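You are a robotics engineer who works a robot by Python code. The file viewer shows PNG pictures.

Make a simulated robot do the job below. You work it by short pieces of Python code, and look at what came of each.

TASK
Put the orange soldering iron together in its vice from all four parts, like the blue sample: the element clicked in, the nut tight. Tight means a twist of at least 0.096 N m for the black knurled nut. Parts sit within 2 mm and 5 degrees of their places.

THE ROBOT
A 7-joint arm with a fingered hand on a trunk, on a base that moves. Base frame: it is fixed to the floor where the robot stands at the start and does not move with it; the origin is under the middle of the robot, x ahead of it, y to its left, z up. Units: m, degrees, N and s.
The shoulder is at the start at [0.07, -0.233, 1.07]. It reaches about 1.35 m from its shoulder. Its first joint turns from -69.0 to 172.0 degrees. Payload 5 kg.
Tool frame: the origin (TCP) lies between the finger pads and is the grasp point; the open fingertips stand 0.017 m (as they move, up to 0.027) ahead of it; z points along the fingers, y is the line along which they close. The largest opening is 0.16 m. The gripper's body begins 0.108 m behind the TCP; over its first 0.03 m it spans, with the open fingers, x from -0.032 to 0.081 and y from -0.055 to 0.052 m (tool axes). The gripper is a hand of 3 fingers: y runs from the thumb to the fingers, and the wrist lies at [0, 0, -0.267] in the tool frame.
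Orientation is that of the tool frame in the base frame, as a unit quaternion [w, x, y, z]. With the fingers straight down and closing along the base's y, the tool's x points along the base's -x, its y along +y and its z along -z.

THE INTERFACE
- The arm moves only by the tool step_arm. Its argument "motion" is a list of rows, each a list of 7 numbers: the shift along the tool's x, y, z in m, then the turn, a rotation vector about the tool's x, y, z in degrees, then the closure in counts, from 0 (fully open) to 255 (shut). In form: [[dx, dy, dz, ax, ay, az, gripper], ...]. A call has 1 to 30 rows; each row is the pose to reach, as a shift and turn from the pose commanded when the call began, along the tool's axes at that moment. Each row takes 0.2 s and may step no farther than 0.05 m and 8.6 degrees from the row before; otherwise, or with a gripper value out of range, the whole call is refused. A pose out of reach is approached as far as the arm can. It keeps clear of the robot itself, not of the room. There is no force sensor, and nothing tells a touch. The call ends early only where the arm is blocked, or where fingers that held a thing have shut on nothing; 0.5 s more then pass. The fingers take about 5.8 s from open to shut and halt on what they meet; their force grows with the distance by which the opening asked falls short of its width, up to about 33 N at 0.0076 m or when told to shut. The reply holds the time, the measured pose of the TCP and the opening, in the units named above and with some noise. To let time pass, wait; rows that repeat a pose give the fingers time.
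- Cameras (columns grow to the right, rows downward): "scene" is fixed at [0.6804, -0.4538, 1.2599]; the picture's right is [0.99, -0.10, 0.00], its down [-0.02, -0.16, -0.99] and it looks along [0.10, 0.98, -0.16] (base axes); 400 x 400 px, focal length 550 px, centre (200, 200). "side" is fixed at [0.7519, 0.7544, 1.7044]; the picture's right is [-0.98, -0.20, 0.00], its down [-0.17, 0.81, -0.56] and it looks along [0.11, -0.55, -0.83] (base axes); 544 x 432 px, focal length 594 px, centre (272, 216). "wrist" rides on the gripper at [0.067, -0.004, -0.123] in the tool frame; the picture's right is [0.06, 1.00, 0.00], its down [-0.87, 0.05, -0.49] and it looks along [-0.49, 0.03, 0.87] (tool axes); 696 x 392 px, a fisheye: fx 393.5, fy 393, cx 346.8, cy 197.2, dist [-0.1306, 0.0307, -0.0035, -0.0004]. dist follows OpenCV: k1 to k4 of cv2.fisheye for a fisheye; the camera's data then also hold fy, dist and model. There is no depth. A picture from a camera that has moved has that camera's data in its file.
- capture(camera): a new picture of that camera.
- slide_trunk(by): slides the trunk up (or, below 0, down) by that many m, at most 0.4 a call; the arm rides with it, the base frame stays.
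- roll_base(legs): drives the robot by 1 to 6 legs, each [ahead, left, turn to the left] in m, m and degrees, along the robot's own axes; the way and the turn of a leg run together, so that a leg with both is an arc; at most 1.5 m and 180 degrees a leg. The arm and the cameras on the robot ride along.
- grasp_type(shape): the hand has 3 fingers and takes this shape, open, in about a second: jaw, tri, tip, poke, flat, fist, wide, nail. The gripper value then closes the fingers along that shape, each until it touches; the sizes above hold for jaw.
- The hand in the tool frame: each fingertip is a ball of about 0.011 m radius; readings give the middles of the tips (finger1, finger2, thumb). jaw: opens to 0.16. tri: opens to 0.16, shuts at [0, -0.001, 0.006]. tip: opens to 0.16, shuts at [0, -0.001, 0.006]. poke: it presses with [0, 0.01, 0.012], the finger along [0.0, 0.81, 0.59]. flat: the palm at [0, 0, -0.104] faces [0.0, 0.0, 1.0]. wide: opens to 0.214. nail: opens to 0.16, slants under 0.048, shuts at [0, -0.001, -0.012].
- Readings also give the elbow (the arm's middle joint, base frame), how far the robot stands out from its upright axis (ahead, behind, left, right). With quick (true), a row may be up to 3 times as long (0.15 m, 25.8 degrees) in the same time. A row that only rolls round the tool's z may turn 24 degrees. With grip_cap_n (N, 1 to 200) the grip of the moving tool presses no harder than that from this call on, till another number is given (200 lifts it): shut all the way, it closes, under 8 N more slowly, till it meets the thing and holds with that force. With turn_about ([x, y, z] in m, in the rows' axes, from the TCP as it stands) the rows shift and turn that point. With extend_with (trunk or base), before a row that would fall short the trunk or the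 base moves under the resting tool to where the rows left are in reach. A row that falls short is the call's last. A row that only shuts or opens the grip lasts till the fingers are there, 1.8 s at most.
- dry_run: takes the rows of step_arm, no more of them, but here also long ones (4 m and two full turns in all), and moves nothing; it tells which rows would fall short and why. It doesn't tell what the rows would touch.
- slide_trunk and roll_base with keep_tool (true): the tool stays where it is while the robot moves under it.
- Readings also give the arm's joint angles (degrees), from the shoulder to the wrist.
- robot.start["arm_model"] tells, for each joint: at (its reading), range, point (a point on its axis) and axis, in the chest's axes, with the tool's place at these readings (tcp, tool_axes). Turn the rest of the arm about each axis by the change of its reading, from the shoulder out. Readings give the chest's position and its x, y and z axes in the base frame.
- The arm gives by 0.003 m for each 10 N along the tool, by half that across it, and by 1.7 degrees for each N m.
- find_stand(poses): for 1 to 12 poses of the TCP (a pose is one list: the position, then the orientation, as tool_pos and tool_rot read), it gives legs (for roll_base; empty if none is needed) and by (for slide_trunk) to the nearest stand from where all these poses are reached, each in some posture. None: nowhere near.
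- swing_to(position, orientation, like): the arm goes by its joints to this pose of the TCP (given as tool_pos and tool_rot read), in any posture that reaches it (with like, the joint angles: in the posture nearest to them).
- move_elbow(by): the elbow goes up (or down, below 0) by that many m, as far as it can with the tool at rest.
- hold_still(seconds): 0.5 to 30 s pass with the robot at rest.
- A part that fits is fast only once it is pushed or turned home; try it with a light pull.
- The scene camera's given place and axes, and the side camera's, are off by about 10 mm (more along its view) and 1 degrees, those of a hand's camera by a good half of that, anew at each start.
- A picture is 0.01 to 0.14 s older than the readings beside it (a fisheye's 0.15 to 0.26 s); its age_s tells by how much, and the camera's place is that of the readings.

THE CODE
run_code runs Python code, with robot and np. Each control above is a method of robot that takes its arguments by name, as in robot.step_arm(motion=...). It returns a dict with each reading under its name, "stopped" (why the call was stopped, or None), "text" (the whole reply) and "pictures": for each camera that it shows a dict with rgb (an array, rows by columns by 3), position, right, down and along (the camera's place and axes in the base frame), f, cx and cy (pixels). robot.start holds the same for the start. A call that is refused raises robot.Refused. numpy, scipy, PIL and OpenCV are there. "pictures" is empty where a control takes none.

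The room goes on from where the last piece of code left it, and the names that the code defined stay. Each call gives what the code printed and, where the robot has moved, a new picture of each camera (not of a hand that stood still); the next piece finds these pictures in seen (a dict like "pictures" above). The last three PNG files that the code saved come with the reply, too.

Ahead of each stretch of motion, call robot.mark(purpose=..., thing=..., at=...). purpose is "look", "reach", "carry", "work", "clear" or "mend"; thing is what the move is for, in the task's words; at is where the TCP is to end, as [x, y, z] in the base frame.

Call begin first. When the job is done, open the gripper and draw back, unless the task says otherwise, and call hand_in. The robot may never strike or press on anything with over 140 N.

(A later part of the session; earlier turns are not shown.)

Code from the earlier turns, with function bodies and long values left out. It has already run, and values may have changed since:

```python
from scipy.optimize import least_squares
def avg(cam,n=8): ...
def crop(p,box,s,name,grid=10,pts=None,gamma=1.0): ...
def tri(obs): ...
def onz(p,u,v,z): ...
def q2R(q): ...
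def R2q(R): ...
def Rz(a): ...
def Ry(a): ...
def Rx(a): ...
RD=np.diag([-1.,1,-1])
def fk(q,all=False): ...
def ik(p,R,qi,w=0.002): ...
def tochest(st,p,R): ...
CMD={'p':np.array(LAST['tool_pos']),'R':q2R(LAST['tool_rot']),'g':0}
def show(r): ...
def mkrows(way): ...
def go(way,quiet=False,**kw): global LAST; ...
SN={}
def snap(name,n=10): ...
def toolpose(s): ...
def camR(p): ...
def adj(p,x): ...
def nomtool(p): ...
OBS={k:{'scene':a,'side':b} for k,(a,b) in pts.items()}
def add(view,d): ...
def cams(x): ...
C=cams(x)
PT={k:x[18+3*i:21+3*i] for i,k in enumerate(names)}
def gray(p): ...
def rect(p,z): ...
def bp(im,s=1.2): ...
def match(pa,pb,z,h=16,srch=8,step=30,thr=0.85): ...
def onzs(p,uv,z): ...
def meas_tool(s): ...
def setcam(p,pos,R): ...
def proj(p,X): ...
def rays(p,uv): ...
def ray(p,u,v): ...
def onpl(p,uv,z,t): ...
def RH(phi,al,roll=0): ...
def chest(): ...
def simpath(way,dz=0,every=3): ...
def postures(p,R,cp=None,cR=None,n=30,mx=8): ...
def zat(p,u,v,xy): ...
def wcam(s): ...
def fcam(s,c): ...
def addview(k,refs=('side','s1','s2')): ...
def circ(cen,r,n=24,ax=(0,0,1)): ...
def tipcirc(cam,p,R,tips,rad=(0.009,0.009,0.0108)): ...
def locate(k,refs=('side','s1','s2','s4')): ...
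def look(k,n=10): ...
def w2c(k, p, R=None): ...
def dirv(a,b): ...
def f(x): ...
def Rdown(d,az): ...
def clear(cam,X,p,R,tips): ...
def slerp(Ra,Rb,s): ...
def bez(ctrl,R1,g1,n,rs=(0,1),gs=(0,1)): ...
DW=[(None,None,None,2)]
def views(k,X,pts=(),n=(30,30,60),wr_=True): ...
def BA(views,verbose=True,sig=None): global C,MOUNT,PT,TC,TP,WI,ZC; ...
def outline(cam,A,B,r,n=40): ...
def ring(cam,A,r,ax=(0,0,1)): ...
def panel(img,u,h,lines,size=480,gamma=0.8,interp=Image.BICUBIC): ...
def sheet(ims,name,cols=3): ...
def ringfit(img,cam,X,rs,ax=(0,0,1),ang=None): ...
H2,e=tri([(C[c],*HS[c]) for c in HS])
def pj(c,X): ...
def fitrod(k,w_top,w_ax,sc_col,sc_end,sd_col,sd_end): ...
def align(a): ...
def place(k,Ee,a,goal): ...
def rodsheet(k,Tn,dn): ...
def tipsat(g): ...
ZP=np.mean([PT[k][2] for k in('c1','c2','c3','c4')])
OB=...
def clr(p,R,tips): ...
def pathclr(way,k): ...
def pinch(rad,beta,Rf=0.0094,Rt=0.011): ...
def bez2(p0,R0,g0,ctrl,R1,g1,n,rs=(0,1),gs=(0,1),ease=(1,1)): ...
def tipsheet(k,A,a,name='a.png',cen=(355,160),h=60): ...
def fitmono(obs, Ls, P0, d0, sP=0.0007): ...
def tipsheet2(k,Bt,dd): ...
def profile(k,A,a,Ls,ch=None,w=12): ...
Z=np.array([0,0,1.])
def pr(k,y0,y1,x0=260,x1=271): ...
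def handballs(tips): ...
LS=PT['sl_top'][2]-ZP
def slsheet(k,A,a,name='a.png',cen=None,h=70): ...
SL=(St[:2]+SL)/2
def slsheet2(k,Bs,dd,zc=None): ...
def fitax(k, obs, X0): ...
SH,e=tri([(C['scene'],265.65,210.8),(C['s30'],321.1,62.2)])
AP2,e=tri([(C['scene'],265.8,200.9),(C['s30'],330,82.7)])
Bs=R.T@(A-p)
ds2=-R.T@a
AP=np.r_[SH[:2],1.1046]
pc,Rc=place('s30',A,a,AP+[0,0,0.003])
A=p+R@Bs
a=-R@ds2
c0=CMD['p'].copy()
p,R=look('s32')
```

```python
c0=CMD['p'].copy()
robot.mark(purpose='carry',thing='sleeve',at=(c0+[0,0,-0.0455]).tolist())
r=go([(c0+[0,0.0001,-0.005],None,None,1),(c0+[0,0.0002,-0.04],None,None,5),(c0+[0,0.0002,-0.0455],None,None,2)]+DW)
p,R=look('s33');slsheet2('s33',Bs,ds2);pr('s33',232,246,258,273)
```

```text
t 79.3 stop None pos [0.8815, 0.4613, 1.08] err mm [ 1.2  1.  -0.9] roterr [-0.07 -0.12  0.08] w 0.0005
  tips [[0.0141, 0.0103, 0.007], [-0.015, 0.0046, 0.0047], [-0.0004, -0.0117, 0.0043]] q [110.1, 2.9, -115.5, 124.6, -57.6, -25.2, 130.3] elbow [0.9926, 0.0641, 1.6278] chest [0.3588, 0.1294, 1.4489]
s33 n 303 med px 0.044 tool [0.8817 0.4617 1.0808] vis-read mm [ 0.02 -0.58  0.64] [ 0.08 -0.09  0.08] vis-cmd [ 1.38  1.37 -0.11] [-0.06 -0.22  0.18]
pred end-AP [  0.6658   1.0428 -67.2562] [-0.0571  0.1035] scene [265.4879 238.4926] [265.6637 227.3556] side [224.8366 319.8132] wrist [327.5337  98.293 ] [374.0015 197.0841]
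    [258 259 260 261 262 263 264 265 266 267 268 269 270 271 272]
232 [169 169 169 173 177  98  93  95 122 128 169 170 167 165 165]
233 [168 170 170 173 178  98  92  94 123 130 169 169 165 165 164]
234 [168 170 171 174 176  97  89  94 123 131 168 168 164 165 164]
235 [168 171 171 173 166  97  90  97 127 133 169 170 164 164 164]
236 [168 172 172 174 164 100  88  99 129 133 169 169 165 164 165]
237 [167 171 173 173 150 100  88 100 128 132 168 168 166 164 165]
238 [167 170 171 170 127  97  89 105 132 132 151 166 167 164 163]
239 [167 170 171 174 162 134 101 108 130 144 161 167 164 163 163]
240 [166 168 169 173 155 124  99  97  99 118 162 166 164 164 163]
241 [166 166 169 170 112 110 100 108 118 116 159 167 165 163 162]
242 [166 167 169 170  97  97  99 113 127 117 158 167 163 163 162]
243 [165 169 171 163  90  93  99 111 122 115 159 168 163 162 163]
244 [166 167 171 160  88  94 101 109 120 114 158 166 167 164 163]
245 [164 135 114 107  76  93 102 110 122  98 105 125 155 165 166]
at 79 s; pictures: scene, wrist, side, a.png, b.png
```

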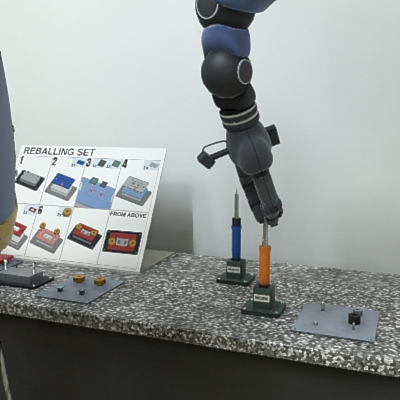

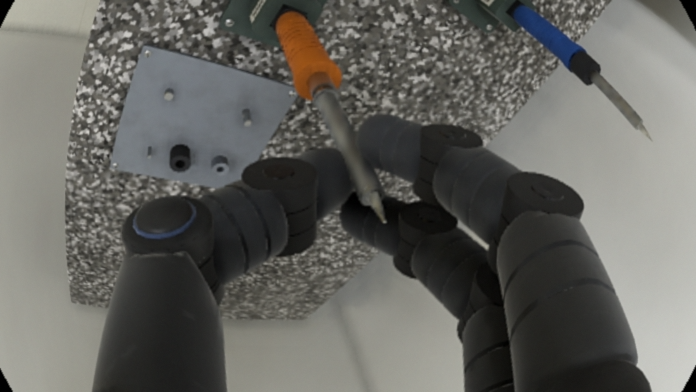

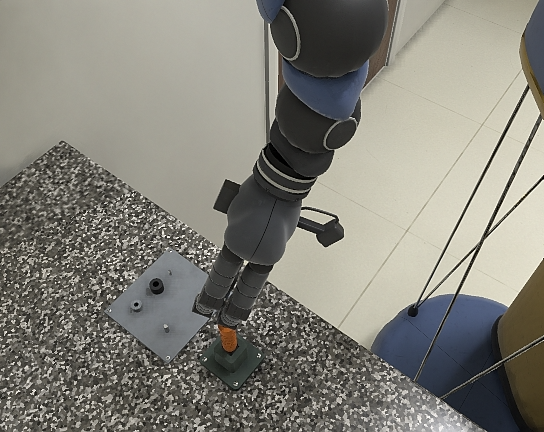

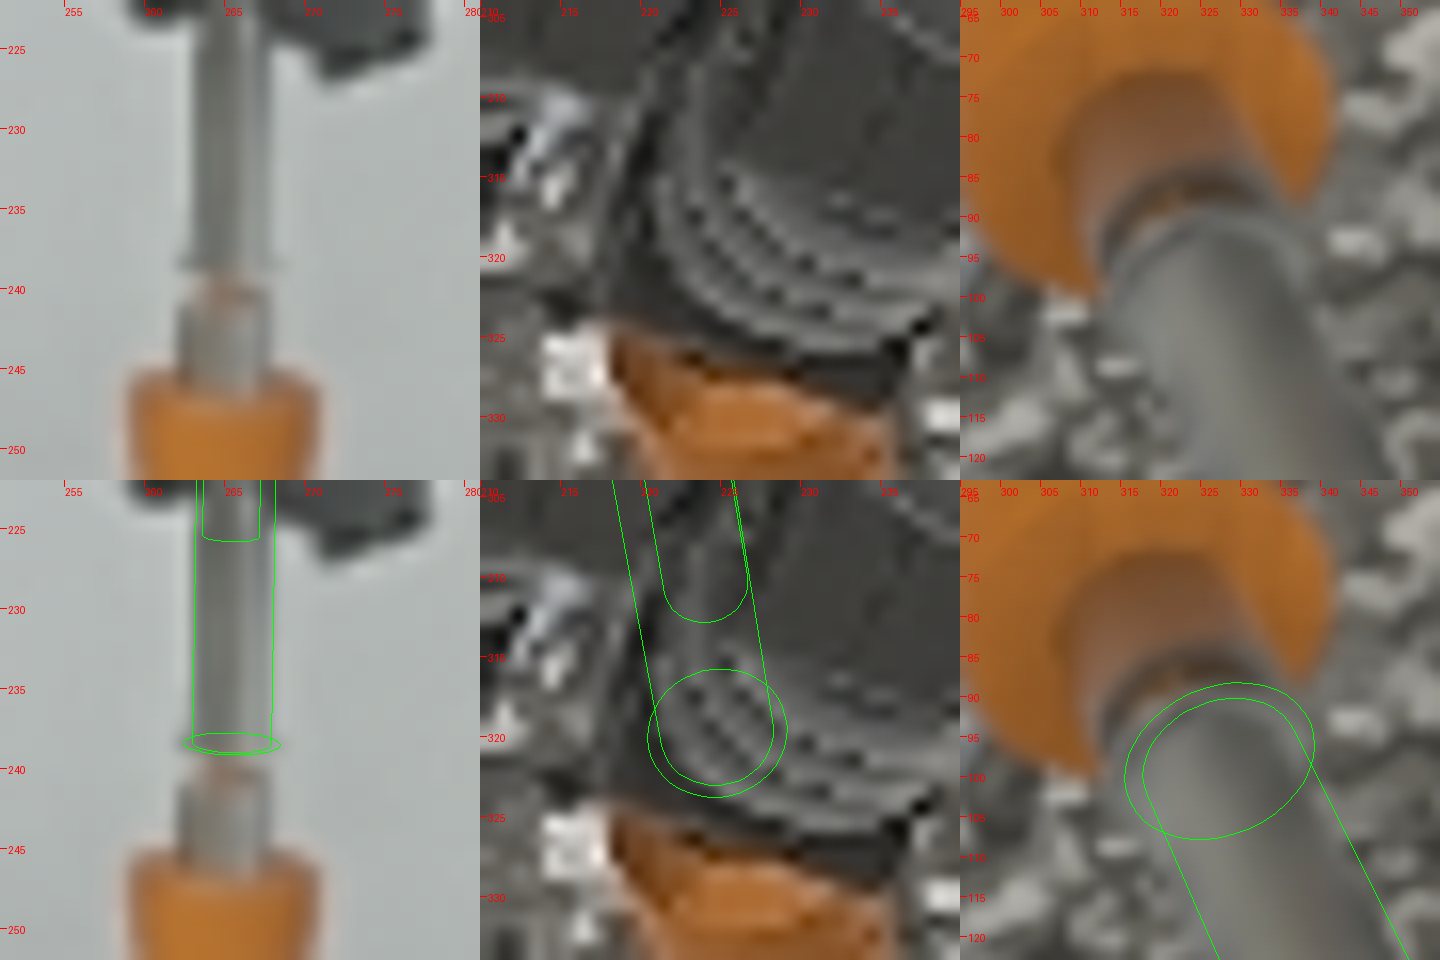

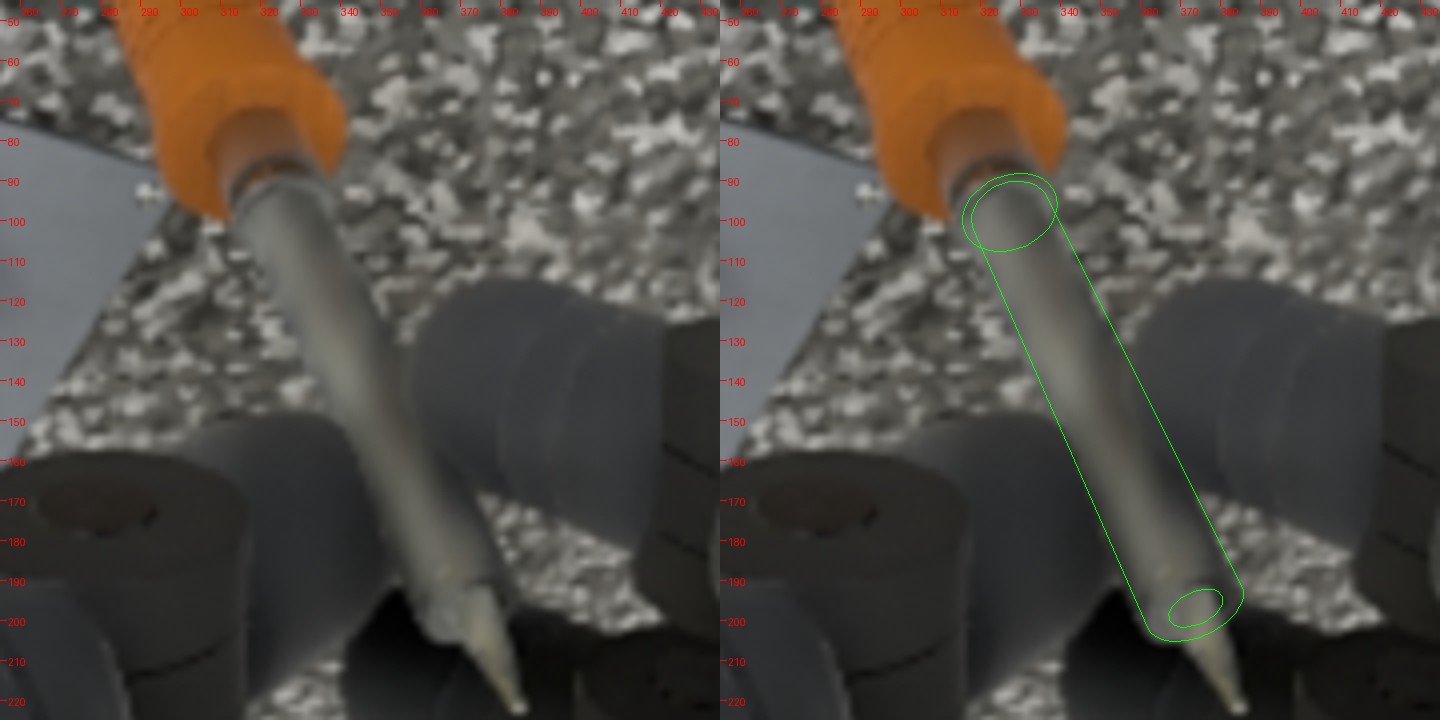

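```python
c0=CMD['p'].copy()
r=go([(c0+[-0.0006,-0.0003,-0.001],None,None,1),(c0+[-0.0006,-0.0003,-0.0048],None,None,3)]+DW)
p,R=look('s34');slsheet2('s34',Bs,ds2);pr('s34',234,246,258,273)
```

```text
t 80.6 stop None pos [0.8812, 0.4617, 1.0773] err mm [1.5 1.7 1.2] roterr [-0.09 -0.14  0.19] w 0.0005
  tips [[0.0141, 0.0103, 0.007], [-0.015, 0.0046, 0.0047], [-0.0004, -0.0117, 0.0043]] q [109.7, 2.8, -115.6, 124.5, -57.6, -25.5, 130.2] elbow [0.9928, 0.0645, 1.6231] chest [0.3587, 0.1294, 1.449]
s34 n 311 med px 0.046 tool [0.8811 0.4613 1.077 ] vis-read mm [ 0.62 -1.08  0.25] [ 0.06 -0.06  0.  ] vis-cmd [1.39 1.23 0.91] [-0.05 -0.18  0.19]
pred end-AP [  0.0435   0.6083 -71.0407] [-0.0163  0.0924] scene [265.1519 240.6557] [265.335  229.5276] side [225.6508 320.9251] wrist [327.5337  98.293 ] [374.0015 197.0841]
    [258 259 260 261 262 263 264 265 266 267 268 269 270 271 272]
234 [168 169 170 172 151  89 106 123 132 140 167 167 165 165 164]
235 [167 170 170 173 148  90 105 123 135 142 167 168 165 165 165]
236 [167 170 171 173 149  91 105 125 136 142 168 168 165 164 164]
237 [167 170 171 173 149  94 108 125 136 143 168 168 164 164 164]
238 [166 170 172 173 148  98 111 126 137 143 168 168 166 165 164]
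239 [166 169 172 173 117  95 112 126 136 139 167 168 165 164 164]
240 [165 168 171 172  93 100 113 123 131 135 161 166 165 163 164]
241 [164 166 169 161  87 104 116 124 132 127 159 167 164 163 163]
242 [164 166 168 159  94 105 116 123 128 123 158 166 164 163 163]
243 [164 166 170 158  96 104 113 117 123 120 159 168 164 163 163]
244 [165 167 170 151  95 104 114 116 122 121 158 166 165 164 164]
245 [163 133 111 104  84 103 112 115 119 116 115 125 155 167 164]
at 81 s; pictures: scene, wrist, side, a.png, b.png
```

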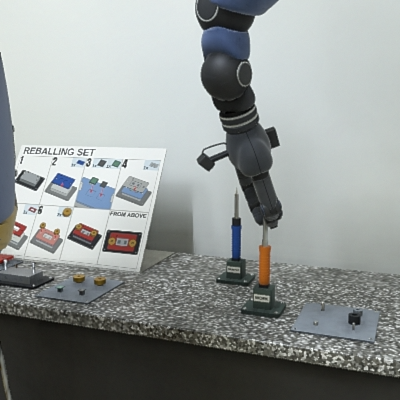

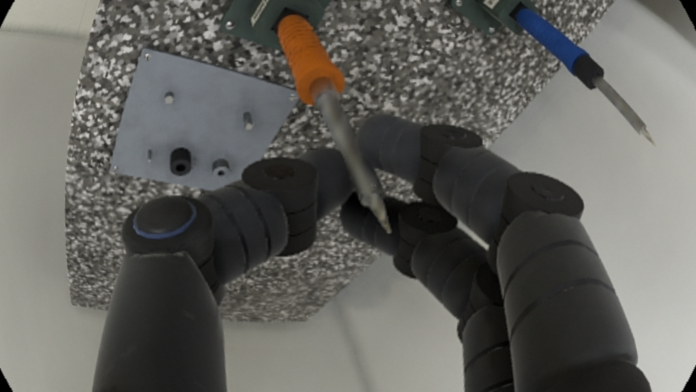

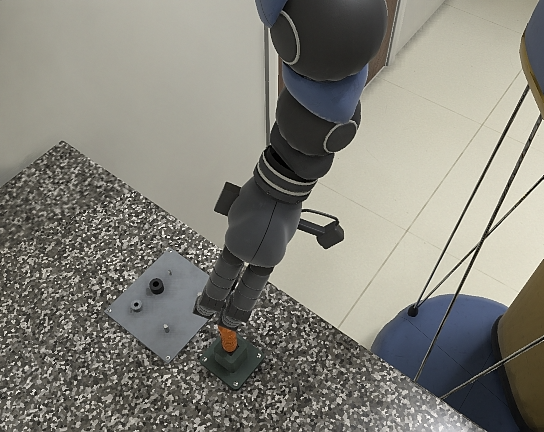

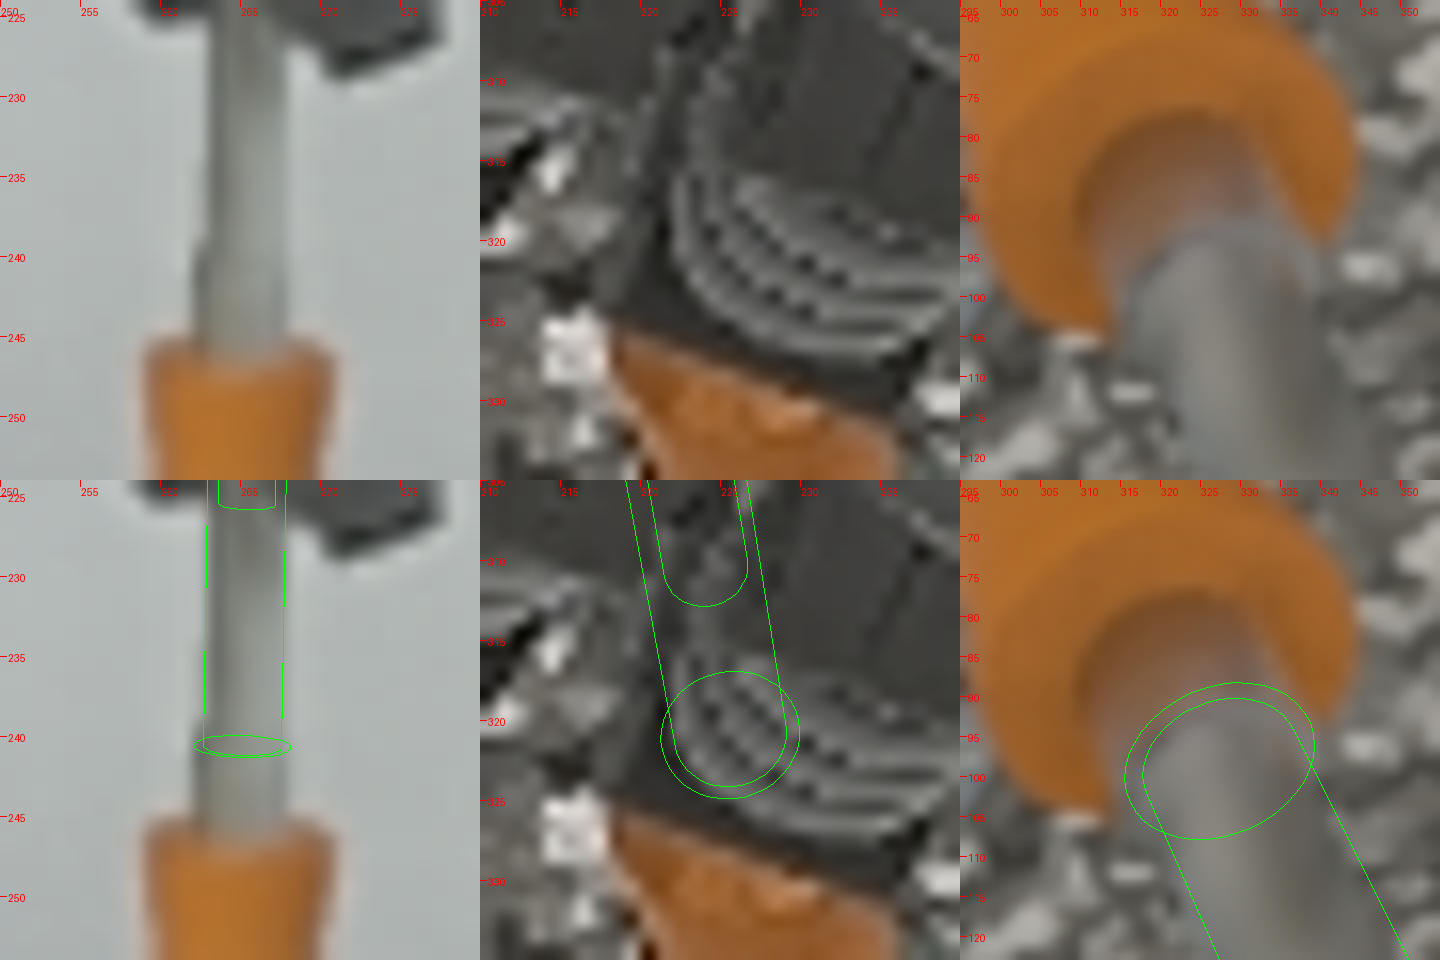

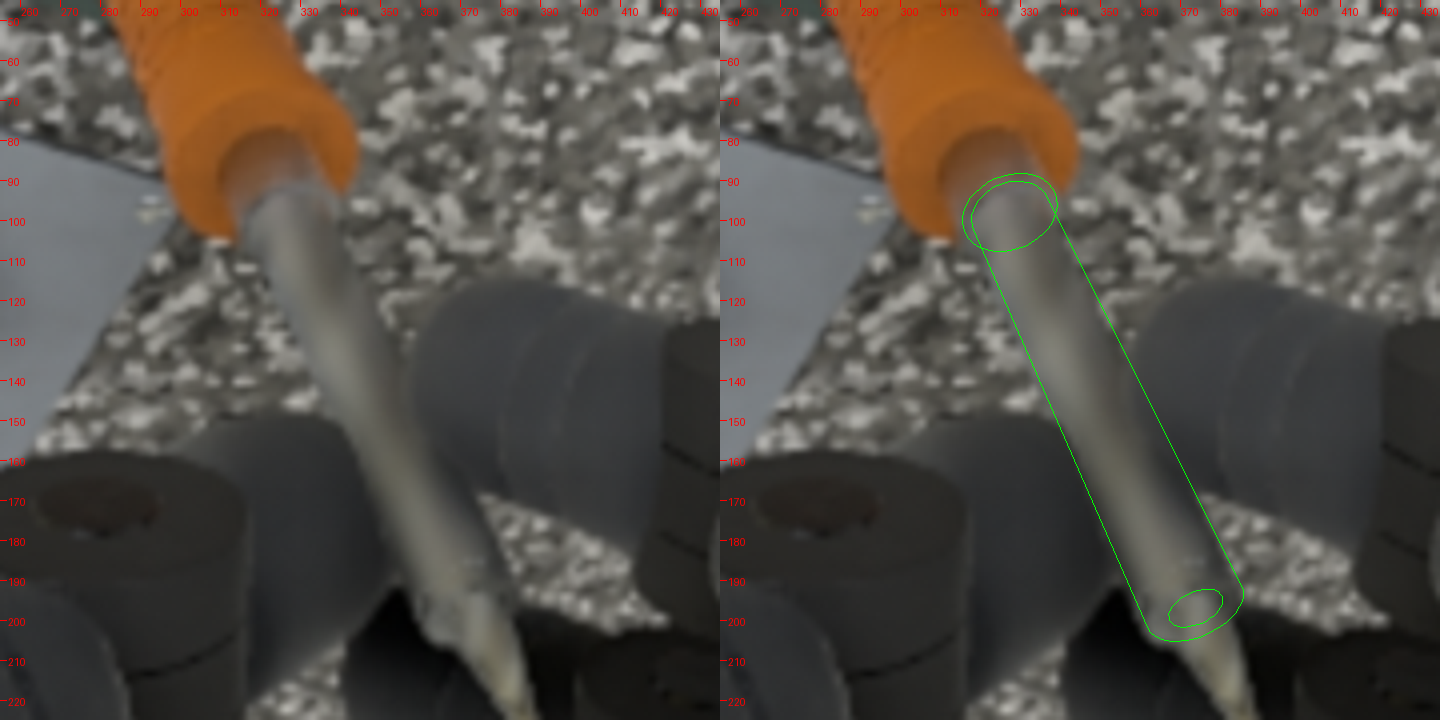

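```python
robot.mark(purpose='clear',thing='sleeve',at=(CMD['p']+[0,0,0.055]).tolist())
c0=CMD['p'].copy()
r=go([(None,None,222,1),(c0+[0,0,0.007],None,None,1),(c0+[0,0,0.055],None,None,3)])
OB['rod']=(H2[:2],0.0045,1.105);OB['sleeve']=(SL,0.004,ZP+0.015)
NT=PT['nut_top'].copy()
for k in ['s27','s28','s20','s8']:
    u,prof=ringfit(SN[k]['wrist'],C[k],NT,np.arange(0.003,0.0065,0.00025));print(k,u,(onz(C[k],*u,NT[2])-NT)*1000,prof.round())
    OBS['nut_top'][k]=tuple(u)
NT,e=tri([(C[k],*OBS['nut_top'][k]) for k in ['s27','s28','s20','s8','s2','s4']]);print(NT,e,NT[2]-ZP)
def bez3(ctrl,R1,dyaw,g1,n,rs=(0,1),**kw):
    way=bez2(CMD['p'],CMD['R'],CMD['g'],ctrl,Rz(-dyaw)@R1,g1,n,rs=rs,**kw);out=[]
    for i,(pp,RR,g,m) in enumerate(way):
        a=np.clip(((i+1)/n-rs[0])/(rs[1]-rs[0]),0,1);a=0.5*a+0.5*(3*a*a-2*a**3);out.append((pp,Rz(dyaw*a)@RR,g,m))
    return out
Pn=np.array([0,0.0037,0]);Rn=Rz(253)@RD;pg=np.r_[NT[:2],ZP+0.018]-Rn@Pn
print(clr(pg,Rn,tipsat(222)))
pc,Rc=w2c('s27',pg,Rn)
way=bez3([CMD['p']+[0.01,0,0.03],np.r_[pc[:2],1.16],pc+[0,0,0.025]],Rc,245,222,20,rs=(0,0.92))+DW
pathclr(way,'s27');simpath(way)
print(robot.dry_run(motion=mkrows(way)[0])['text'])
```

```text
t 82.9 stop None pos [0.8802, 0.4613, 1.1316] err mm [0.5 1.3 0.5] roterr [-0.09 -0.14  0.19] w 0.0187
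  tips [[0.0155, 0.0208, 0.0082], [-0.0149, 0.0209, 0.0063], [0.0, -0.022, 0.0051]] q [114.2, 4.1, -112.3, 125.8, -59.0, -20.4, 131.5] elbow [0.9807, 0.0494, 1.6704] chest [0.3584, 0.1292, 1.4489]
s27 [176.9189 105.0192] [0.0438 0.2269 0.    ] [11. 10. 10. 10. 13. 17. 24. 32. 39. 44. 47. 48. 48. 48.]
s28 [172.766  153.1454] [-0.0601  0.2436  0.    ] [ 6.  6.  6.  6.  8. 12. 19. 26. 33. 37. 39. 40. 40. 40.]
s20 [368.7256 110.0124] [0.1311 0.1017 0.    ] [ 2.  2.  2.  4.  7. 13. 19. 26. 31. 35. 39. 41. 42. 43.]
s8 [339.2794 348.9916] [ 0.1048 -0.0672  0.    ] [ 4.  3.  3.  3.  4.  8. 13. 20. 27. 31. 33. 33. 33. 33.]
[1.0099 0.3781 0.9248] [array([-0.2, -0.1]), array([-0.3,  0. ]), array([ 0. , -0.2]), array([-0.2, -0.3]), array([-0. ,  0.2]), array([-0.1, -0. ])] 0.015929940790933683
{'rod': 80.9089182280063, 'handle': 74.40891822800631, 'nut': 2.0231665581705305, 'sleeve': 37.179996313985804, 'tip': 12.326651326398077, 'holder': 8.005376755388014, 'blue': 218.4479728964929, 'plate': -2.9999999999999964}
{'rod': (14.6, 0), 'handle': (71.5, 16), 'nut': (11.0, 19), 'sleeve': (44.6, 21), 'tip': (20.9, 21), 'holder': (19.4, 21), 'blue': (137.0, 0), 'plate': (22.0, 19)}
2 [ 112.   14. -112.  123.  -47.  -10.   91.] 0.0 elbow [ 1.01 -0.04  1.64] j5 [0.86 0.32 1.47] wrist [0.86 0.35 1.38]
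5 [ 114.   15. -116.  114.  -42.   15.   43.] 0.0 elbow [ 1.   -0.05  1.66] j5 [0.94 0.33 1.48] wrist [0.95 0.37 1.39]
8 [ 120.    5. -126.  104.  -41.   34.   -8.] 0.0 elbow [0.97 0.03 1.71] j5 [0.97 0.38 1.48] wrist [1.   0.41 1.4 ]
11 [ 126.   -5. -139.  102.  -35.   35.  -56.] 0.0 elbow [0.91 0.11 1.75] j5 [0.97 0.41 1.45] wrist [1.   0.43 1.37]
14 [ 126.  -10. -147.  104.  -26.   25.  -97.] 0.0 elbow [0.9  0.15 1.75] j5 [0.96 0.39 1.4 ] wrist [1.   0.4  1.31]
17 [ 119.   -6. -147.  104.  -27.   17. -131.] 0.0 elbow [0.95 0.13 1.69] j5 [0.98 0.37 1.34] wrist [1.   0.38 1.25]
20 [ 116.   -6. -147.  102.  -28.   15. -135.] 0.0 elbow [0.96 0.13 1.66] j5 [0.98 0.37 1.31] wrist [1.   0.38 1.22]
21 [ 116.   -6. -147.  102.  -28.   15. -135.] 0.0 elbow [0.96 0.13 1.66] j5 [0.98 0.37 1.31] wrist [1.   0.38 1.22]
would fall short: row 13, 14, 15, 16, 17, 18, 19, 20, 21, 22 (row 13: joint 5, 7 at its end (1 is at the shoulder); short by 0.006 m and 118.0 degrees; another posture of the arm reaches the last pose; with extend_with the robot looks for a place from which the rows are in reach)
fingertips at the last pose, as now bent (base frame): [[1.03, 0.388, 0.945], [1.021, 0.359, 0.946], [0.985, 0.386, 0.946]]
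at 83 s; pictures: scene, wrist, side
```

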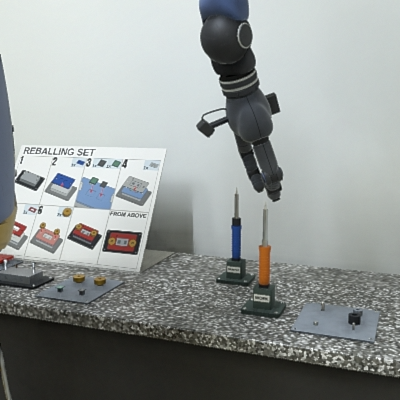

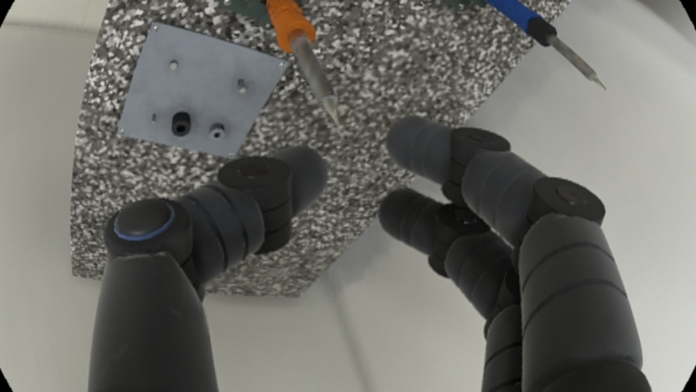

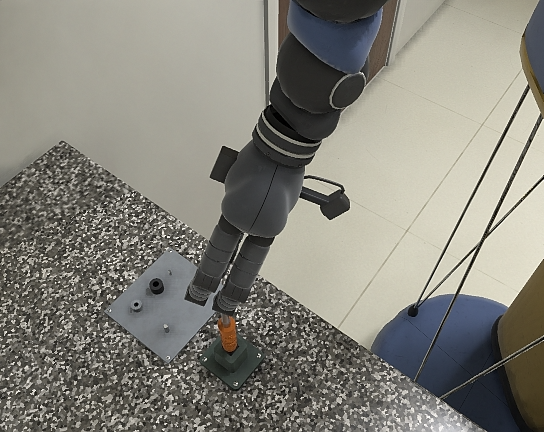

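```python
_mk=mkrows
def mkrows(way):
    rows,end=_mk(way);prev=np.zeros(3)
    for rw in rows:
        v=np.array(rw[3:6]);n=np.linalg.norm(v)
        if n>1e-6:
            v2=v-360*v/n
            if np.linalg.norm(v2-prev)<np.linalg.norm(v-prev): v=v2
        rw[3:6]=[float(t) for t in v];prev=v
    return rows,end
rows,_=mkrows(way);print(np.round(np.linalg.norm(np.diff(np.array(rows)[:,3:6],axis=0),axis=1),1))
t=robot.dry_run(motion=rows)['text'];print(t);assert t.startswith('every')
robot.mark(purpose='reach',thing='nut',at=(pg+[0,0,0.025]).tolist())
r=go(way,quick=True)
p,R=look('s35');s=SN['s35']
def nutsheet(k,Tn_,a,name='a.png',h=60,cen=None,extra=()):
    c=C[k];L=[outline(c,Tn_-a*0.0159,Tn_,0.0096),ring(c,Tn_,0.0047,a),ring(c,Tn_,0.0096,a)]+list(extra)
    cen=proj(c,Tn_-a*0.008) if cen is None else cen
    sheet([panel(SN[k]['wrist'],cen,h,[],size=720,gamma=.55),panel(SN[k]['wrist'],cen,h,L,size=720,gamma=.55)],name,2)
nutsheet('s35',NT,Z)
sheet([panel(s['scene'],(251,218),34,[],size=720,gamma=1.5),panel(s['side'],(224,306),22,[],size=720)],'b.png',2)
```

```text
[ 9.9 11.7 13.2 14.5 15.5 16.3 16.8 17.1 17.2 17.1 16.8 16.3 15.7 14.9 13.9 12.7 11.1  3.9  0.   0.   0. ]
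every row is in reach
fingertips at the last pose, as now bent (base frame): [[1.03, 0.388, 0.945], [1.021, 0.359, 0.946], [0.985, 0.386, 0.946]]
t 87.5 stop None pos [1.0062, 0.3799, 0.9516] err mm [1.3 1.6 0.4] roterr [-0.19 -0.1  -0.05] w 0.0187
  tips [[0.0155, 0.0208, 0.0082], [-0.0149, 0.0209, 0.0063], [0.0, -0.022, 0.0051]] q [107.4, 3.2, -132.3, 101.1, -47.1, 9.6, -143.3] elbow [1.0037, 0.057, 1.5934] chest [0.3589, 0.1288, 1.45]
s35 n 173 med px 0.044 tool [1.0066 0.3784 0.95  ] vis-read mm [-0.12 -1.34 -1.41] [-0.05  0.01  0.06] vis-cmd [ 1.69  0.06 -1.19] [-0.18 -0.1   0.07]
at 88 s; pictures: scene, wrist, side, a.png, b.png
```

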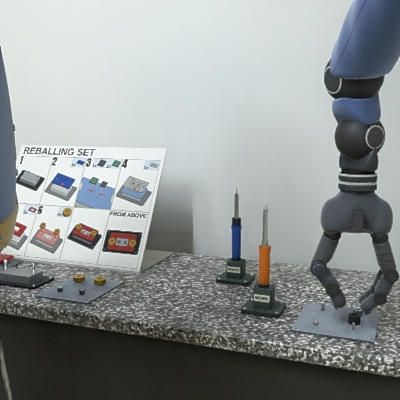

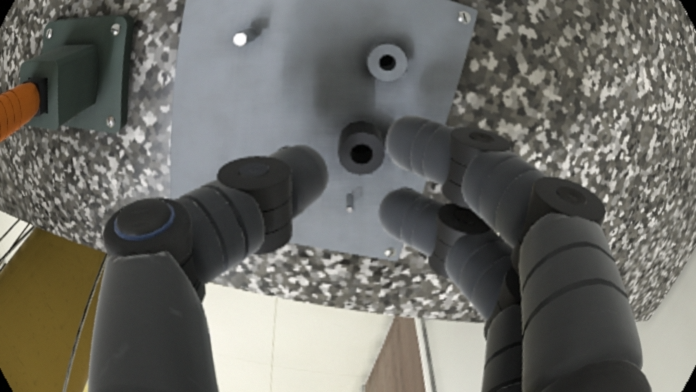

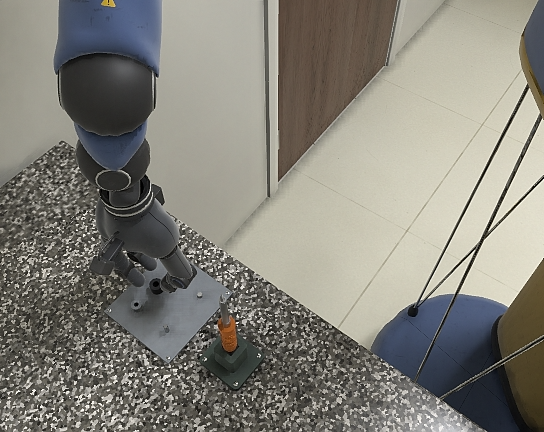

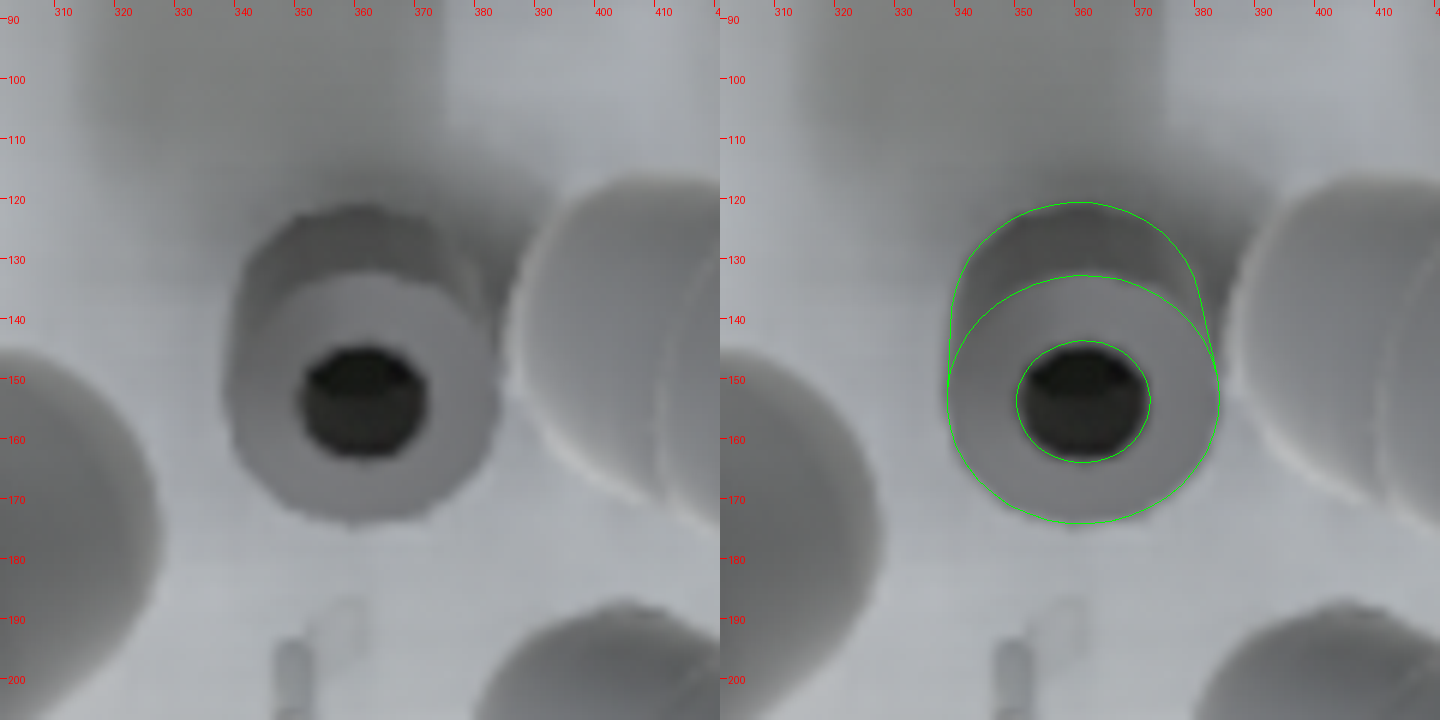

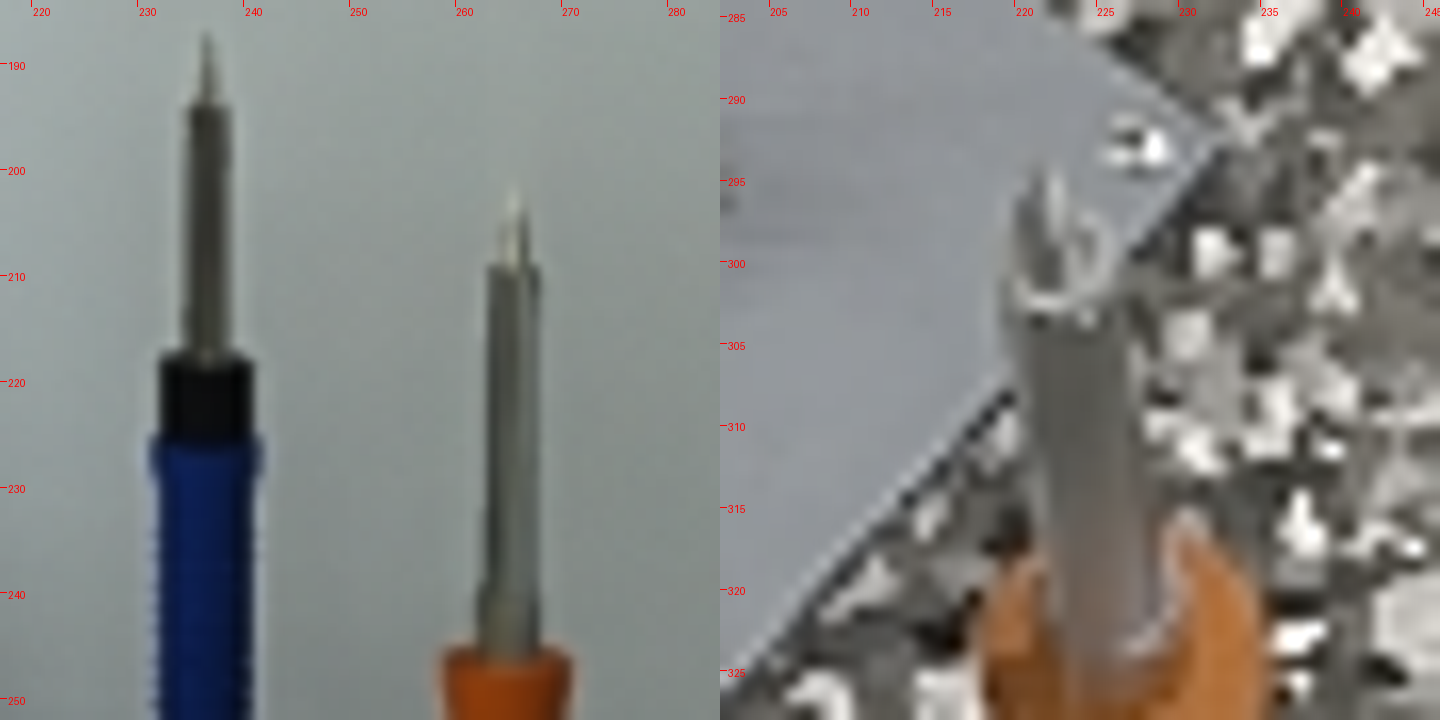

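```python
Pn=np.array([0.0002,0.0035,0]);pg=np.r_[NT[:2],ZP+0.018]-Rn@Pn
pc,Rc=w2c('s35',pg,Rn)
robot.mark(purpose='reach',thing='nut',at=pg.tolist())
r=go([(pc+[0,0,0.016],Rc,None,2),(pc+[0,0,0.003],None,None,3),(pc,None,None,2)]+DW)
p,R=look('s36');print(R.T@(NT-p)*1000,(pg-p)*1000);nutsheet('s36',NT,Z)
```

```text
t 89.4 stop None pos [1.0051, 0.381, 0.9287] err mm [0.3 2.1 0.6] roterr [ 0.05 -0.21  0.14] w 0.0187
  tips [[0.0155, 0.0208, 0.0082], [-0.0149, 0.0209, 0.0063], [0.0, -0.022, 0.0051]] q [105.6, 3.1, -133.0, 100.2, -46.1, 8.1, -143.9] elbow [1.0106, 0.062, 1.5734] chest [0.359, 0.1289, 1.45]
s36 n 128 med px 0.048 tool [1.0055 0.3796 0.9277] vis-read mm [ 0.17 -1.87 -0.32] [ 0.05 -0.1  -0.  ] vis-cmd [ 0.6   0.69 -0.42] [ 0.16 -0.31  0.15]
[-0.1052  4.7223  2.8478] [ 1.0924 -0.6255 -0.7699]
at 89 s; pictures: scene, wrist, side, a.png
```

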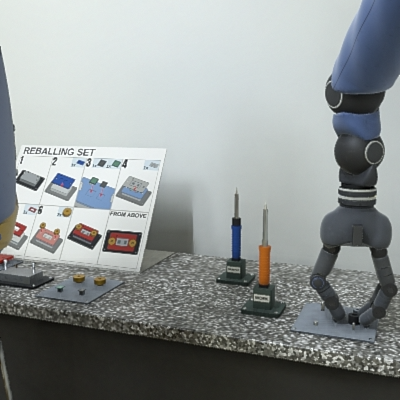

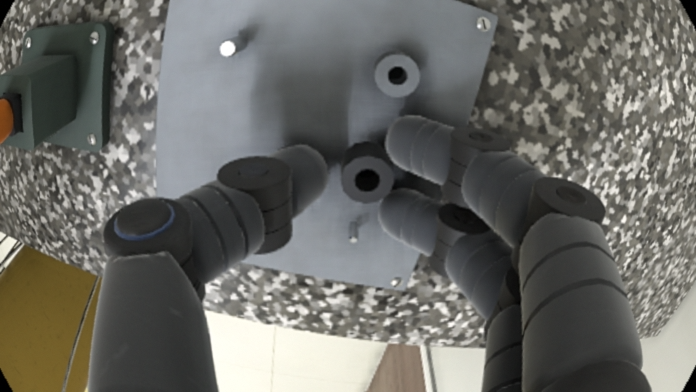

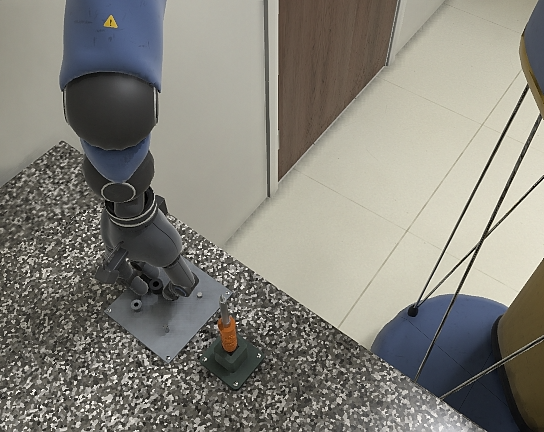

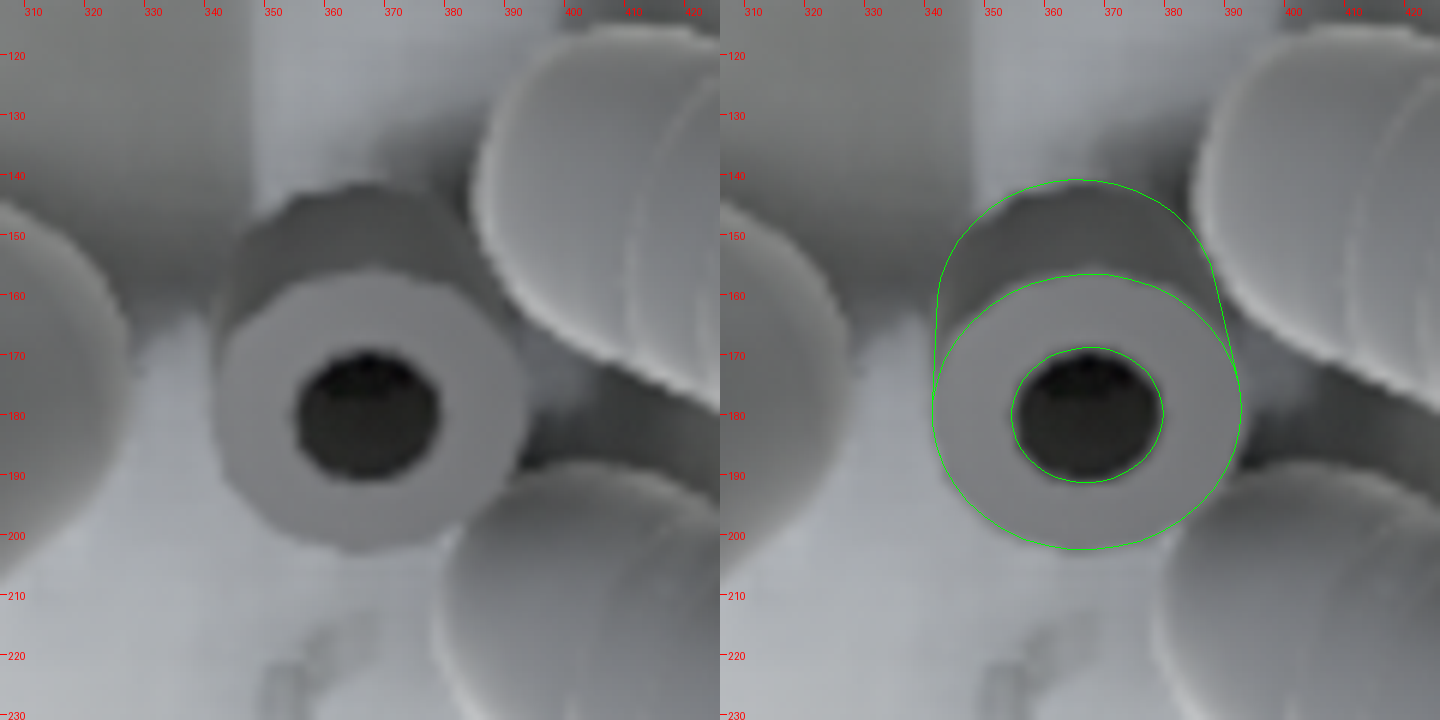

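```python
c0=CMD['p'].copy()
r=go([(c0+[0.0009,-0.0005,-0.0018],None,None,1),(None,None,255,1),(None,None,255,3)],grip_cap_n=7)
p,R=look('s37');print(R.T@(NT-p)*1000,(pg-p)*1000);nutsheet('s37',NT,Z)
sheet([panel(SN[k]['scene'],(354,316),20,[],size=720,gamma=.7) for k in('s36','s37')],'b.png',2)
```

```text
t 91.1 stop None pos [1.0064, 0.3803, 0.9282] err mm [0.7 1.9 1.9] roterr [ 0.05 -0.21  0.14] w 0.0077
  tips [[0.0151, 0.0128, 0.0059], [-0.0148, 0.0143, 0.0055], [-0.0001, -0.0147, 0.005]] q [105.5, 3.2, -133.1, 100.0, -46.1, 8.1, -144.0] elbow [1.0098, 0.056, 1.5771] chest [0.3587, 0.1288, 1.45]
s37 n 134 med px 0.044 tool [1.007 0.379 0.927] vis-read mm [ 0.01 -1.3  -0.86] [ 0.04 -0.1   0.01] vis-cmd [1.28 0.58 0.73] [ 0.16 -0.32  0.14]
[0.0206 3.036  2.1949] [-0.4866 -0.0191 -0.1187]
at 91 s; pictures: scene, wrist, side, a.png, b.png
```

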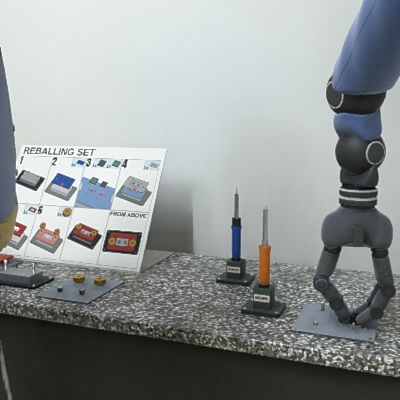

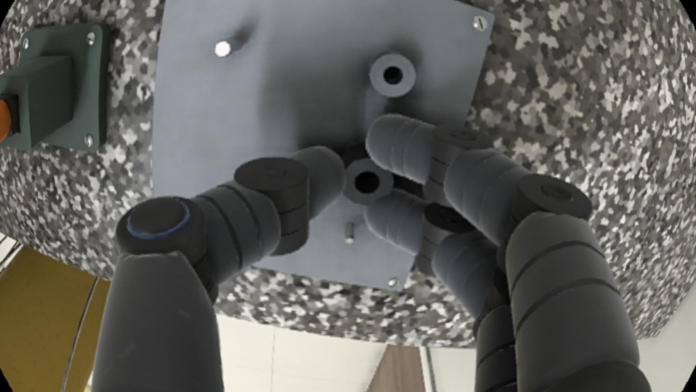

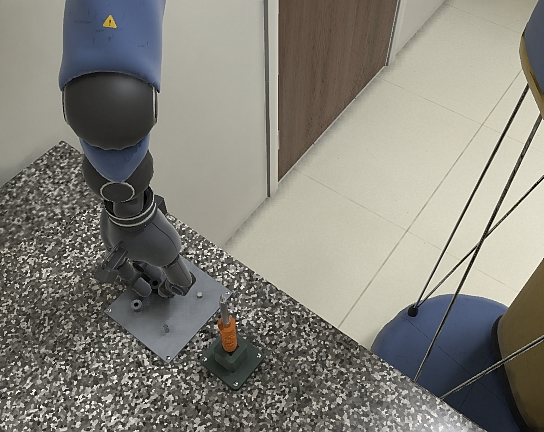

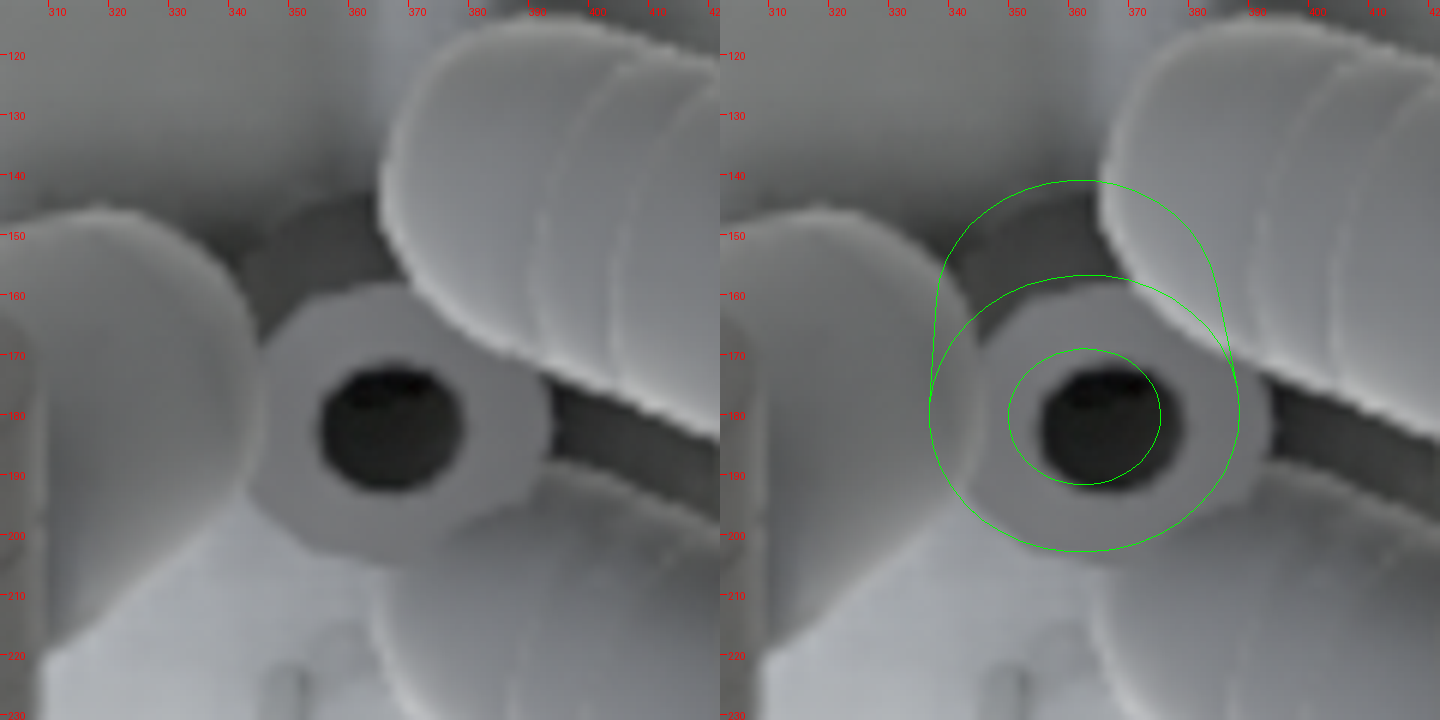

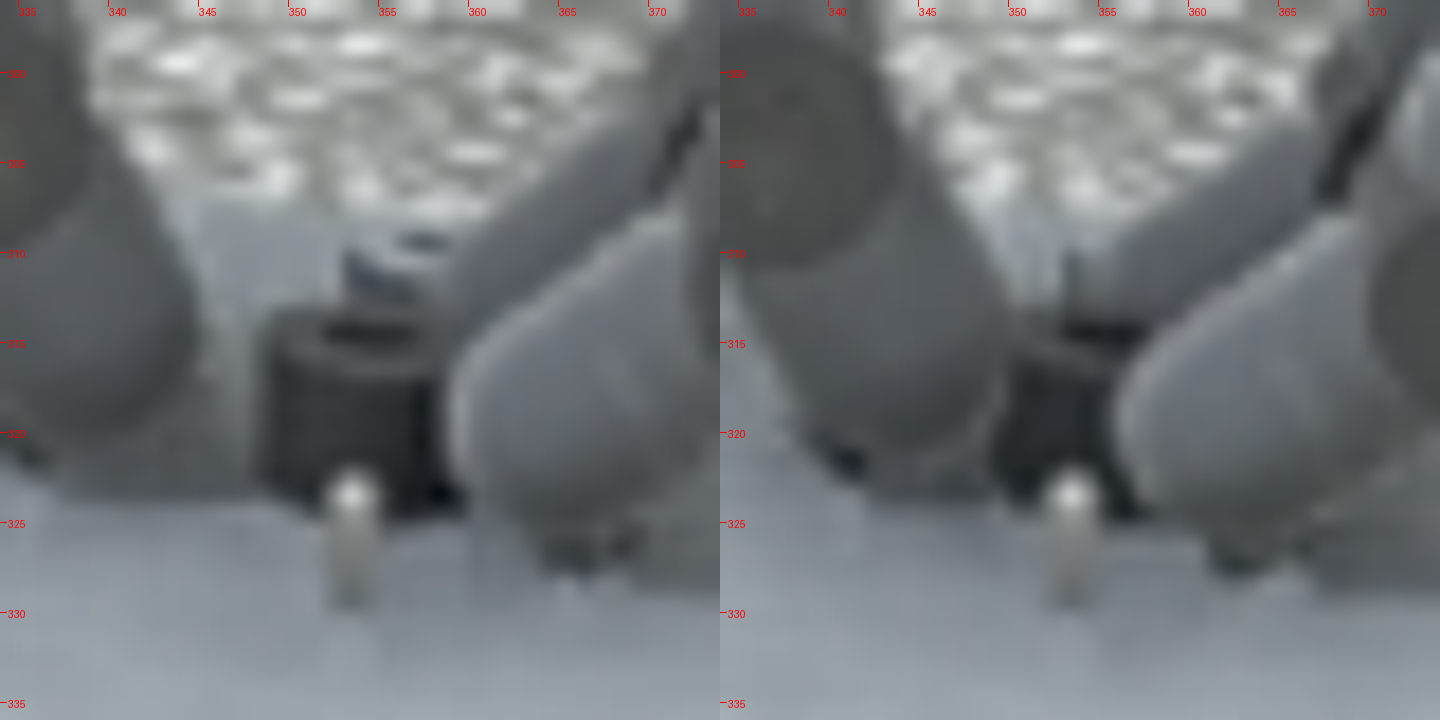

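```python
c0=CMD['p'].copy()
robot.mark(purpose='carry',thing='nut',at=(c0+[0,0,0.025]).tolist())
r=go([(c0+[0,0,0.008],None,None,2),(c0+[0,0,0.025],None,None,2)]+DW)
p,R=look('s38');Nt=np.array([-0.0005,0.0047,0.002])
nutsheet('s38',p+R@Nt,-R[:,2])
sheet([panel(SN['s38']['scene'],proj(C['scene'],p-Z*0.01),20,L,size=720,gamma=.7) for L in([],[outline(C['scene'],p+R@Nt,p+R@(Nt+[0,0,0.0159]),0.0096)])],'b.png',2)
```

```text
t 92.4 stop None pos [1.007, 0.38, 0.9518] err mm [1.3 1.6 0.5] roterr [ 0.05 -0.21  0.14] w 0.0073
  tips [[0.0151, 0.0128, 0.0059], [-0.0148, 0.0143, 0.0055], [-0.0001, -0.0147, 0.005]] q [107.3, 3.7, -132.1, 101.2, -46.9, 9.2, -143.6] elbow [1.0074, 0.0529, 1.5918] chest [0.3589, 0.1286, 1.4499]
s38 n 184 med px 0.046 tool [1.0062 0.3785 0.9507] vis-read mm [-0.58 -1.29 -0.32] [ 0.11 -0.26 -0.06] vis-cmd [ 0.43  0.09 -0.55] [ 0.22 -0.41  0.14]
at 92 s; pictures: scene, wrist, side, a.png, b.png
```

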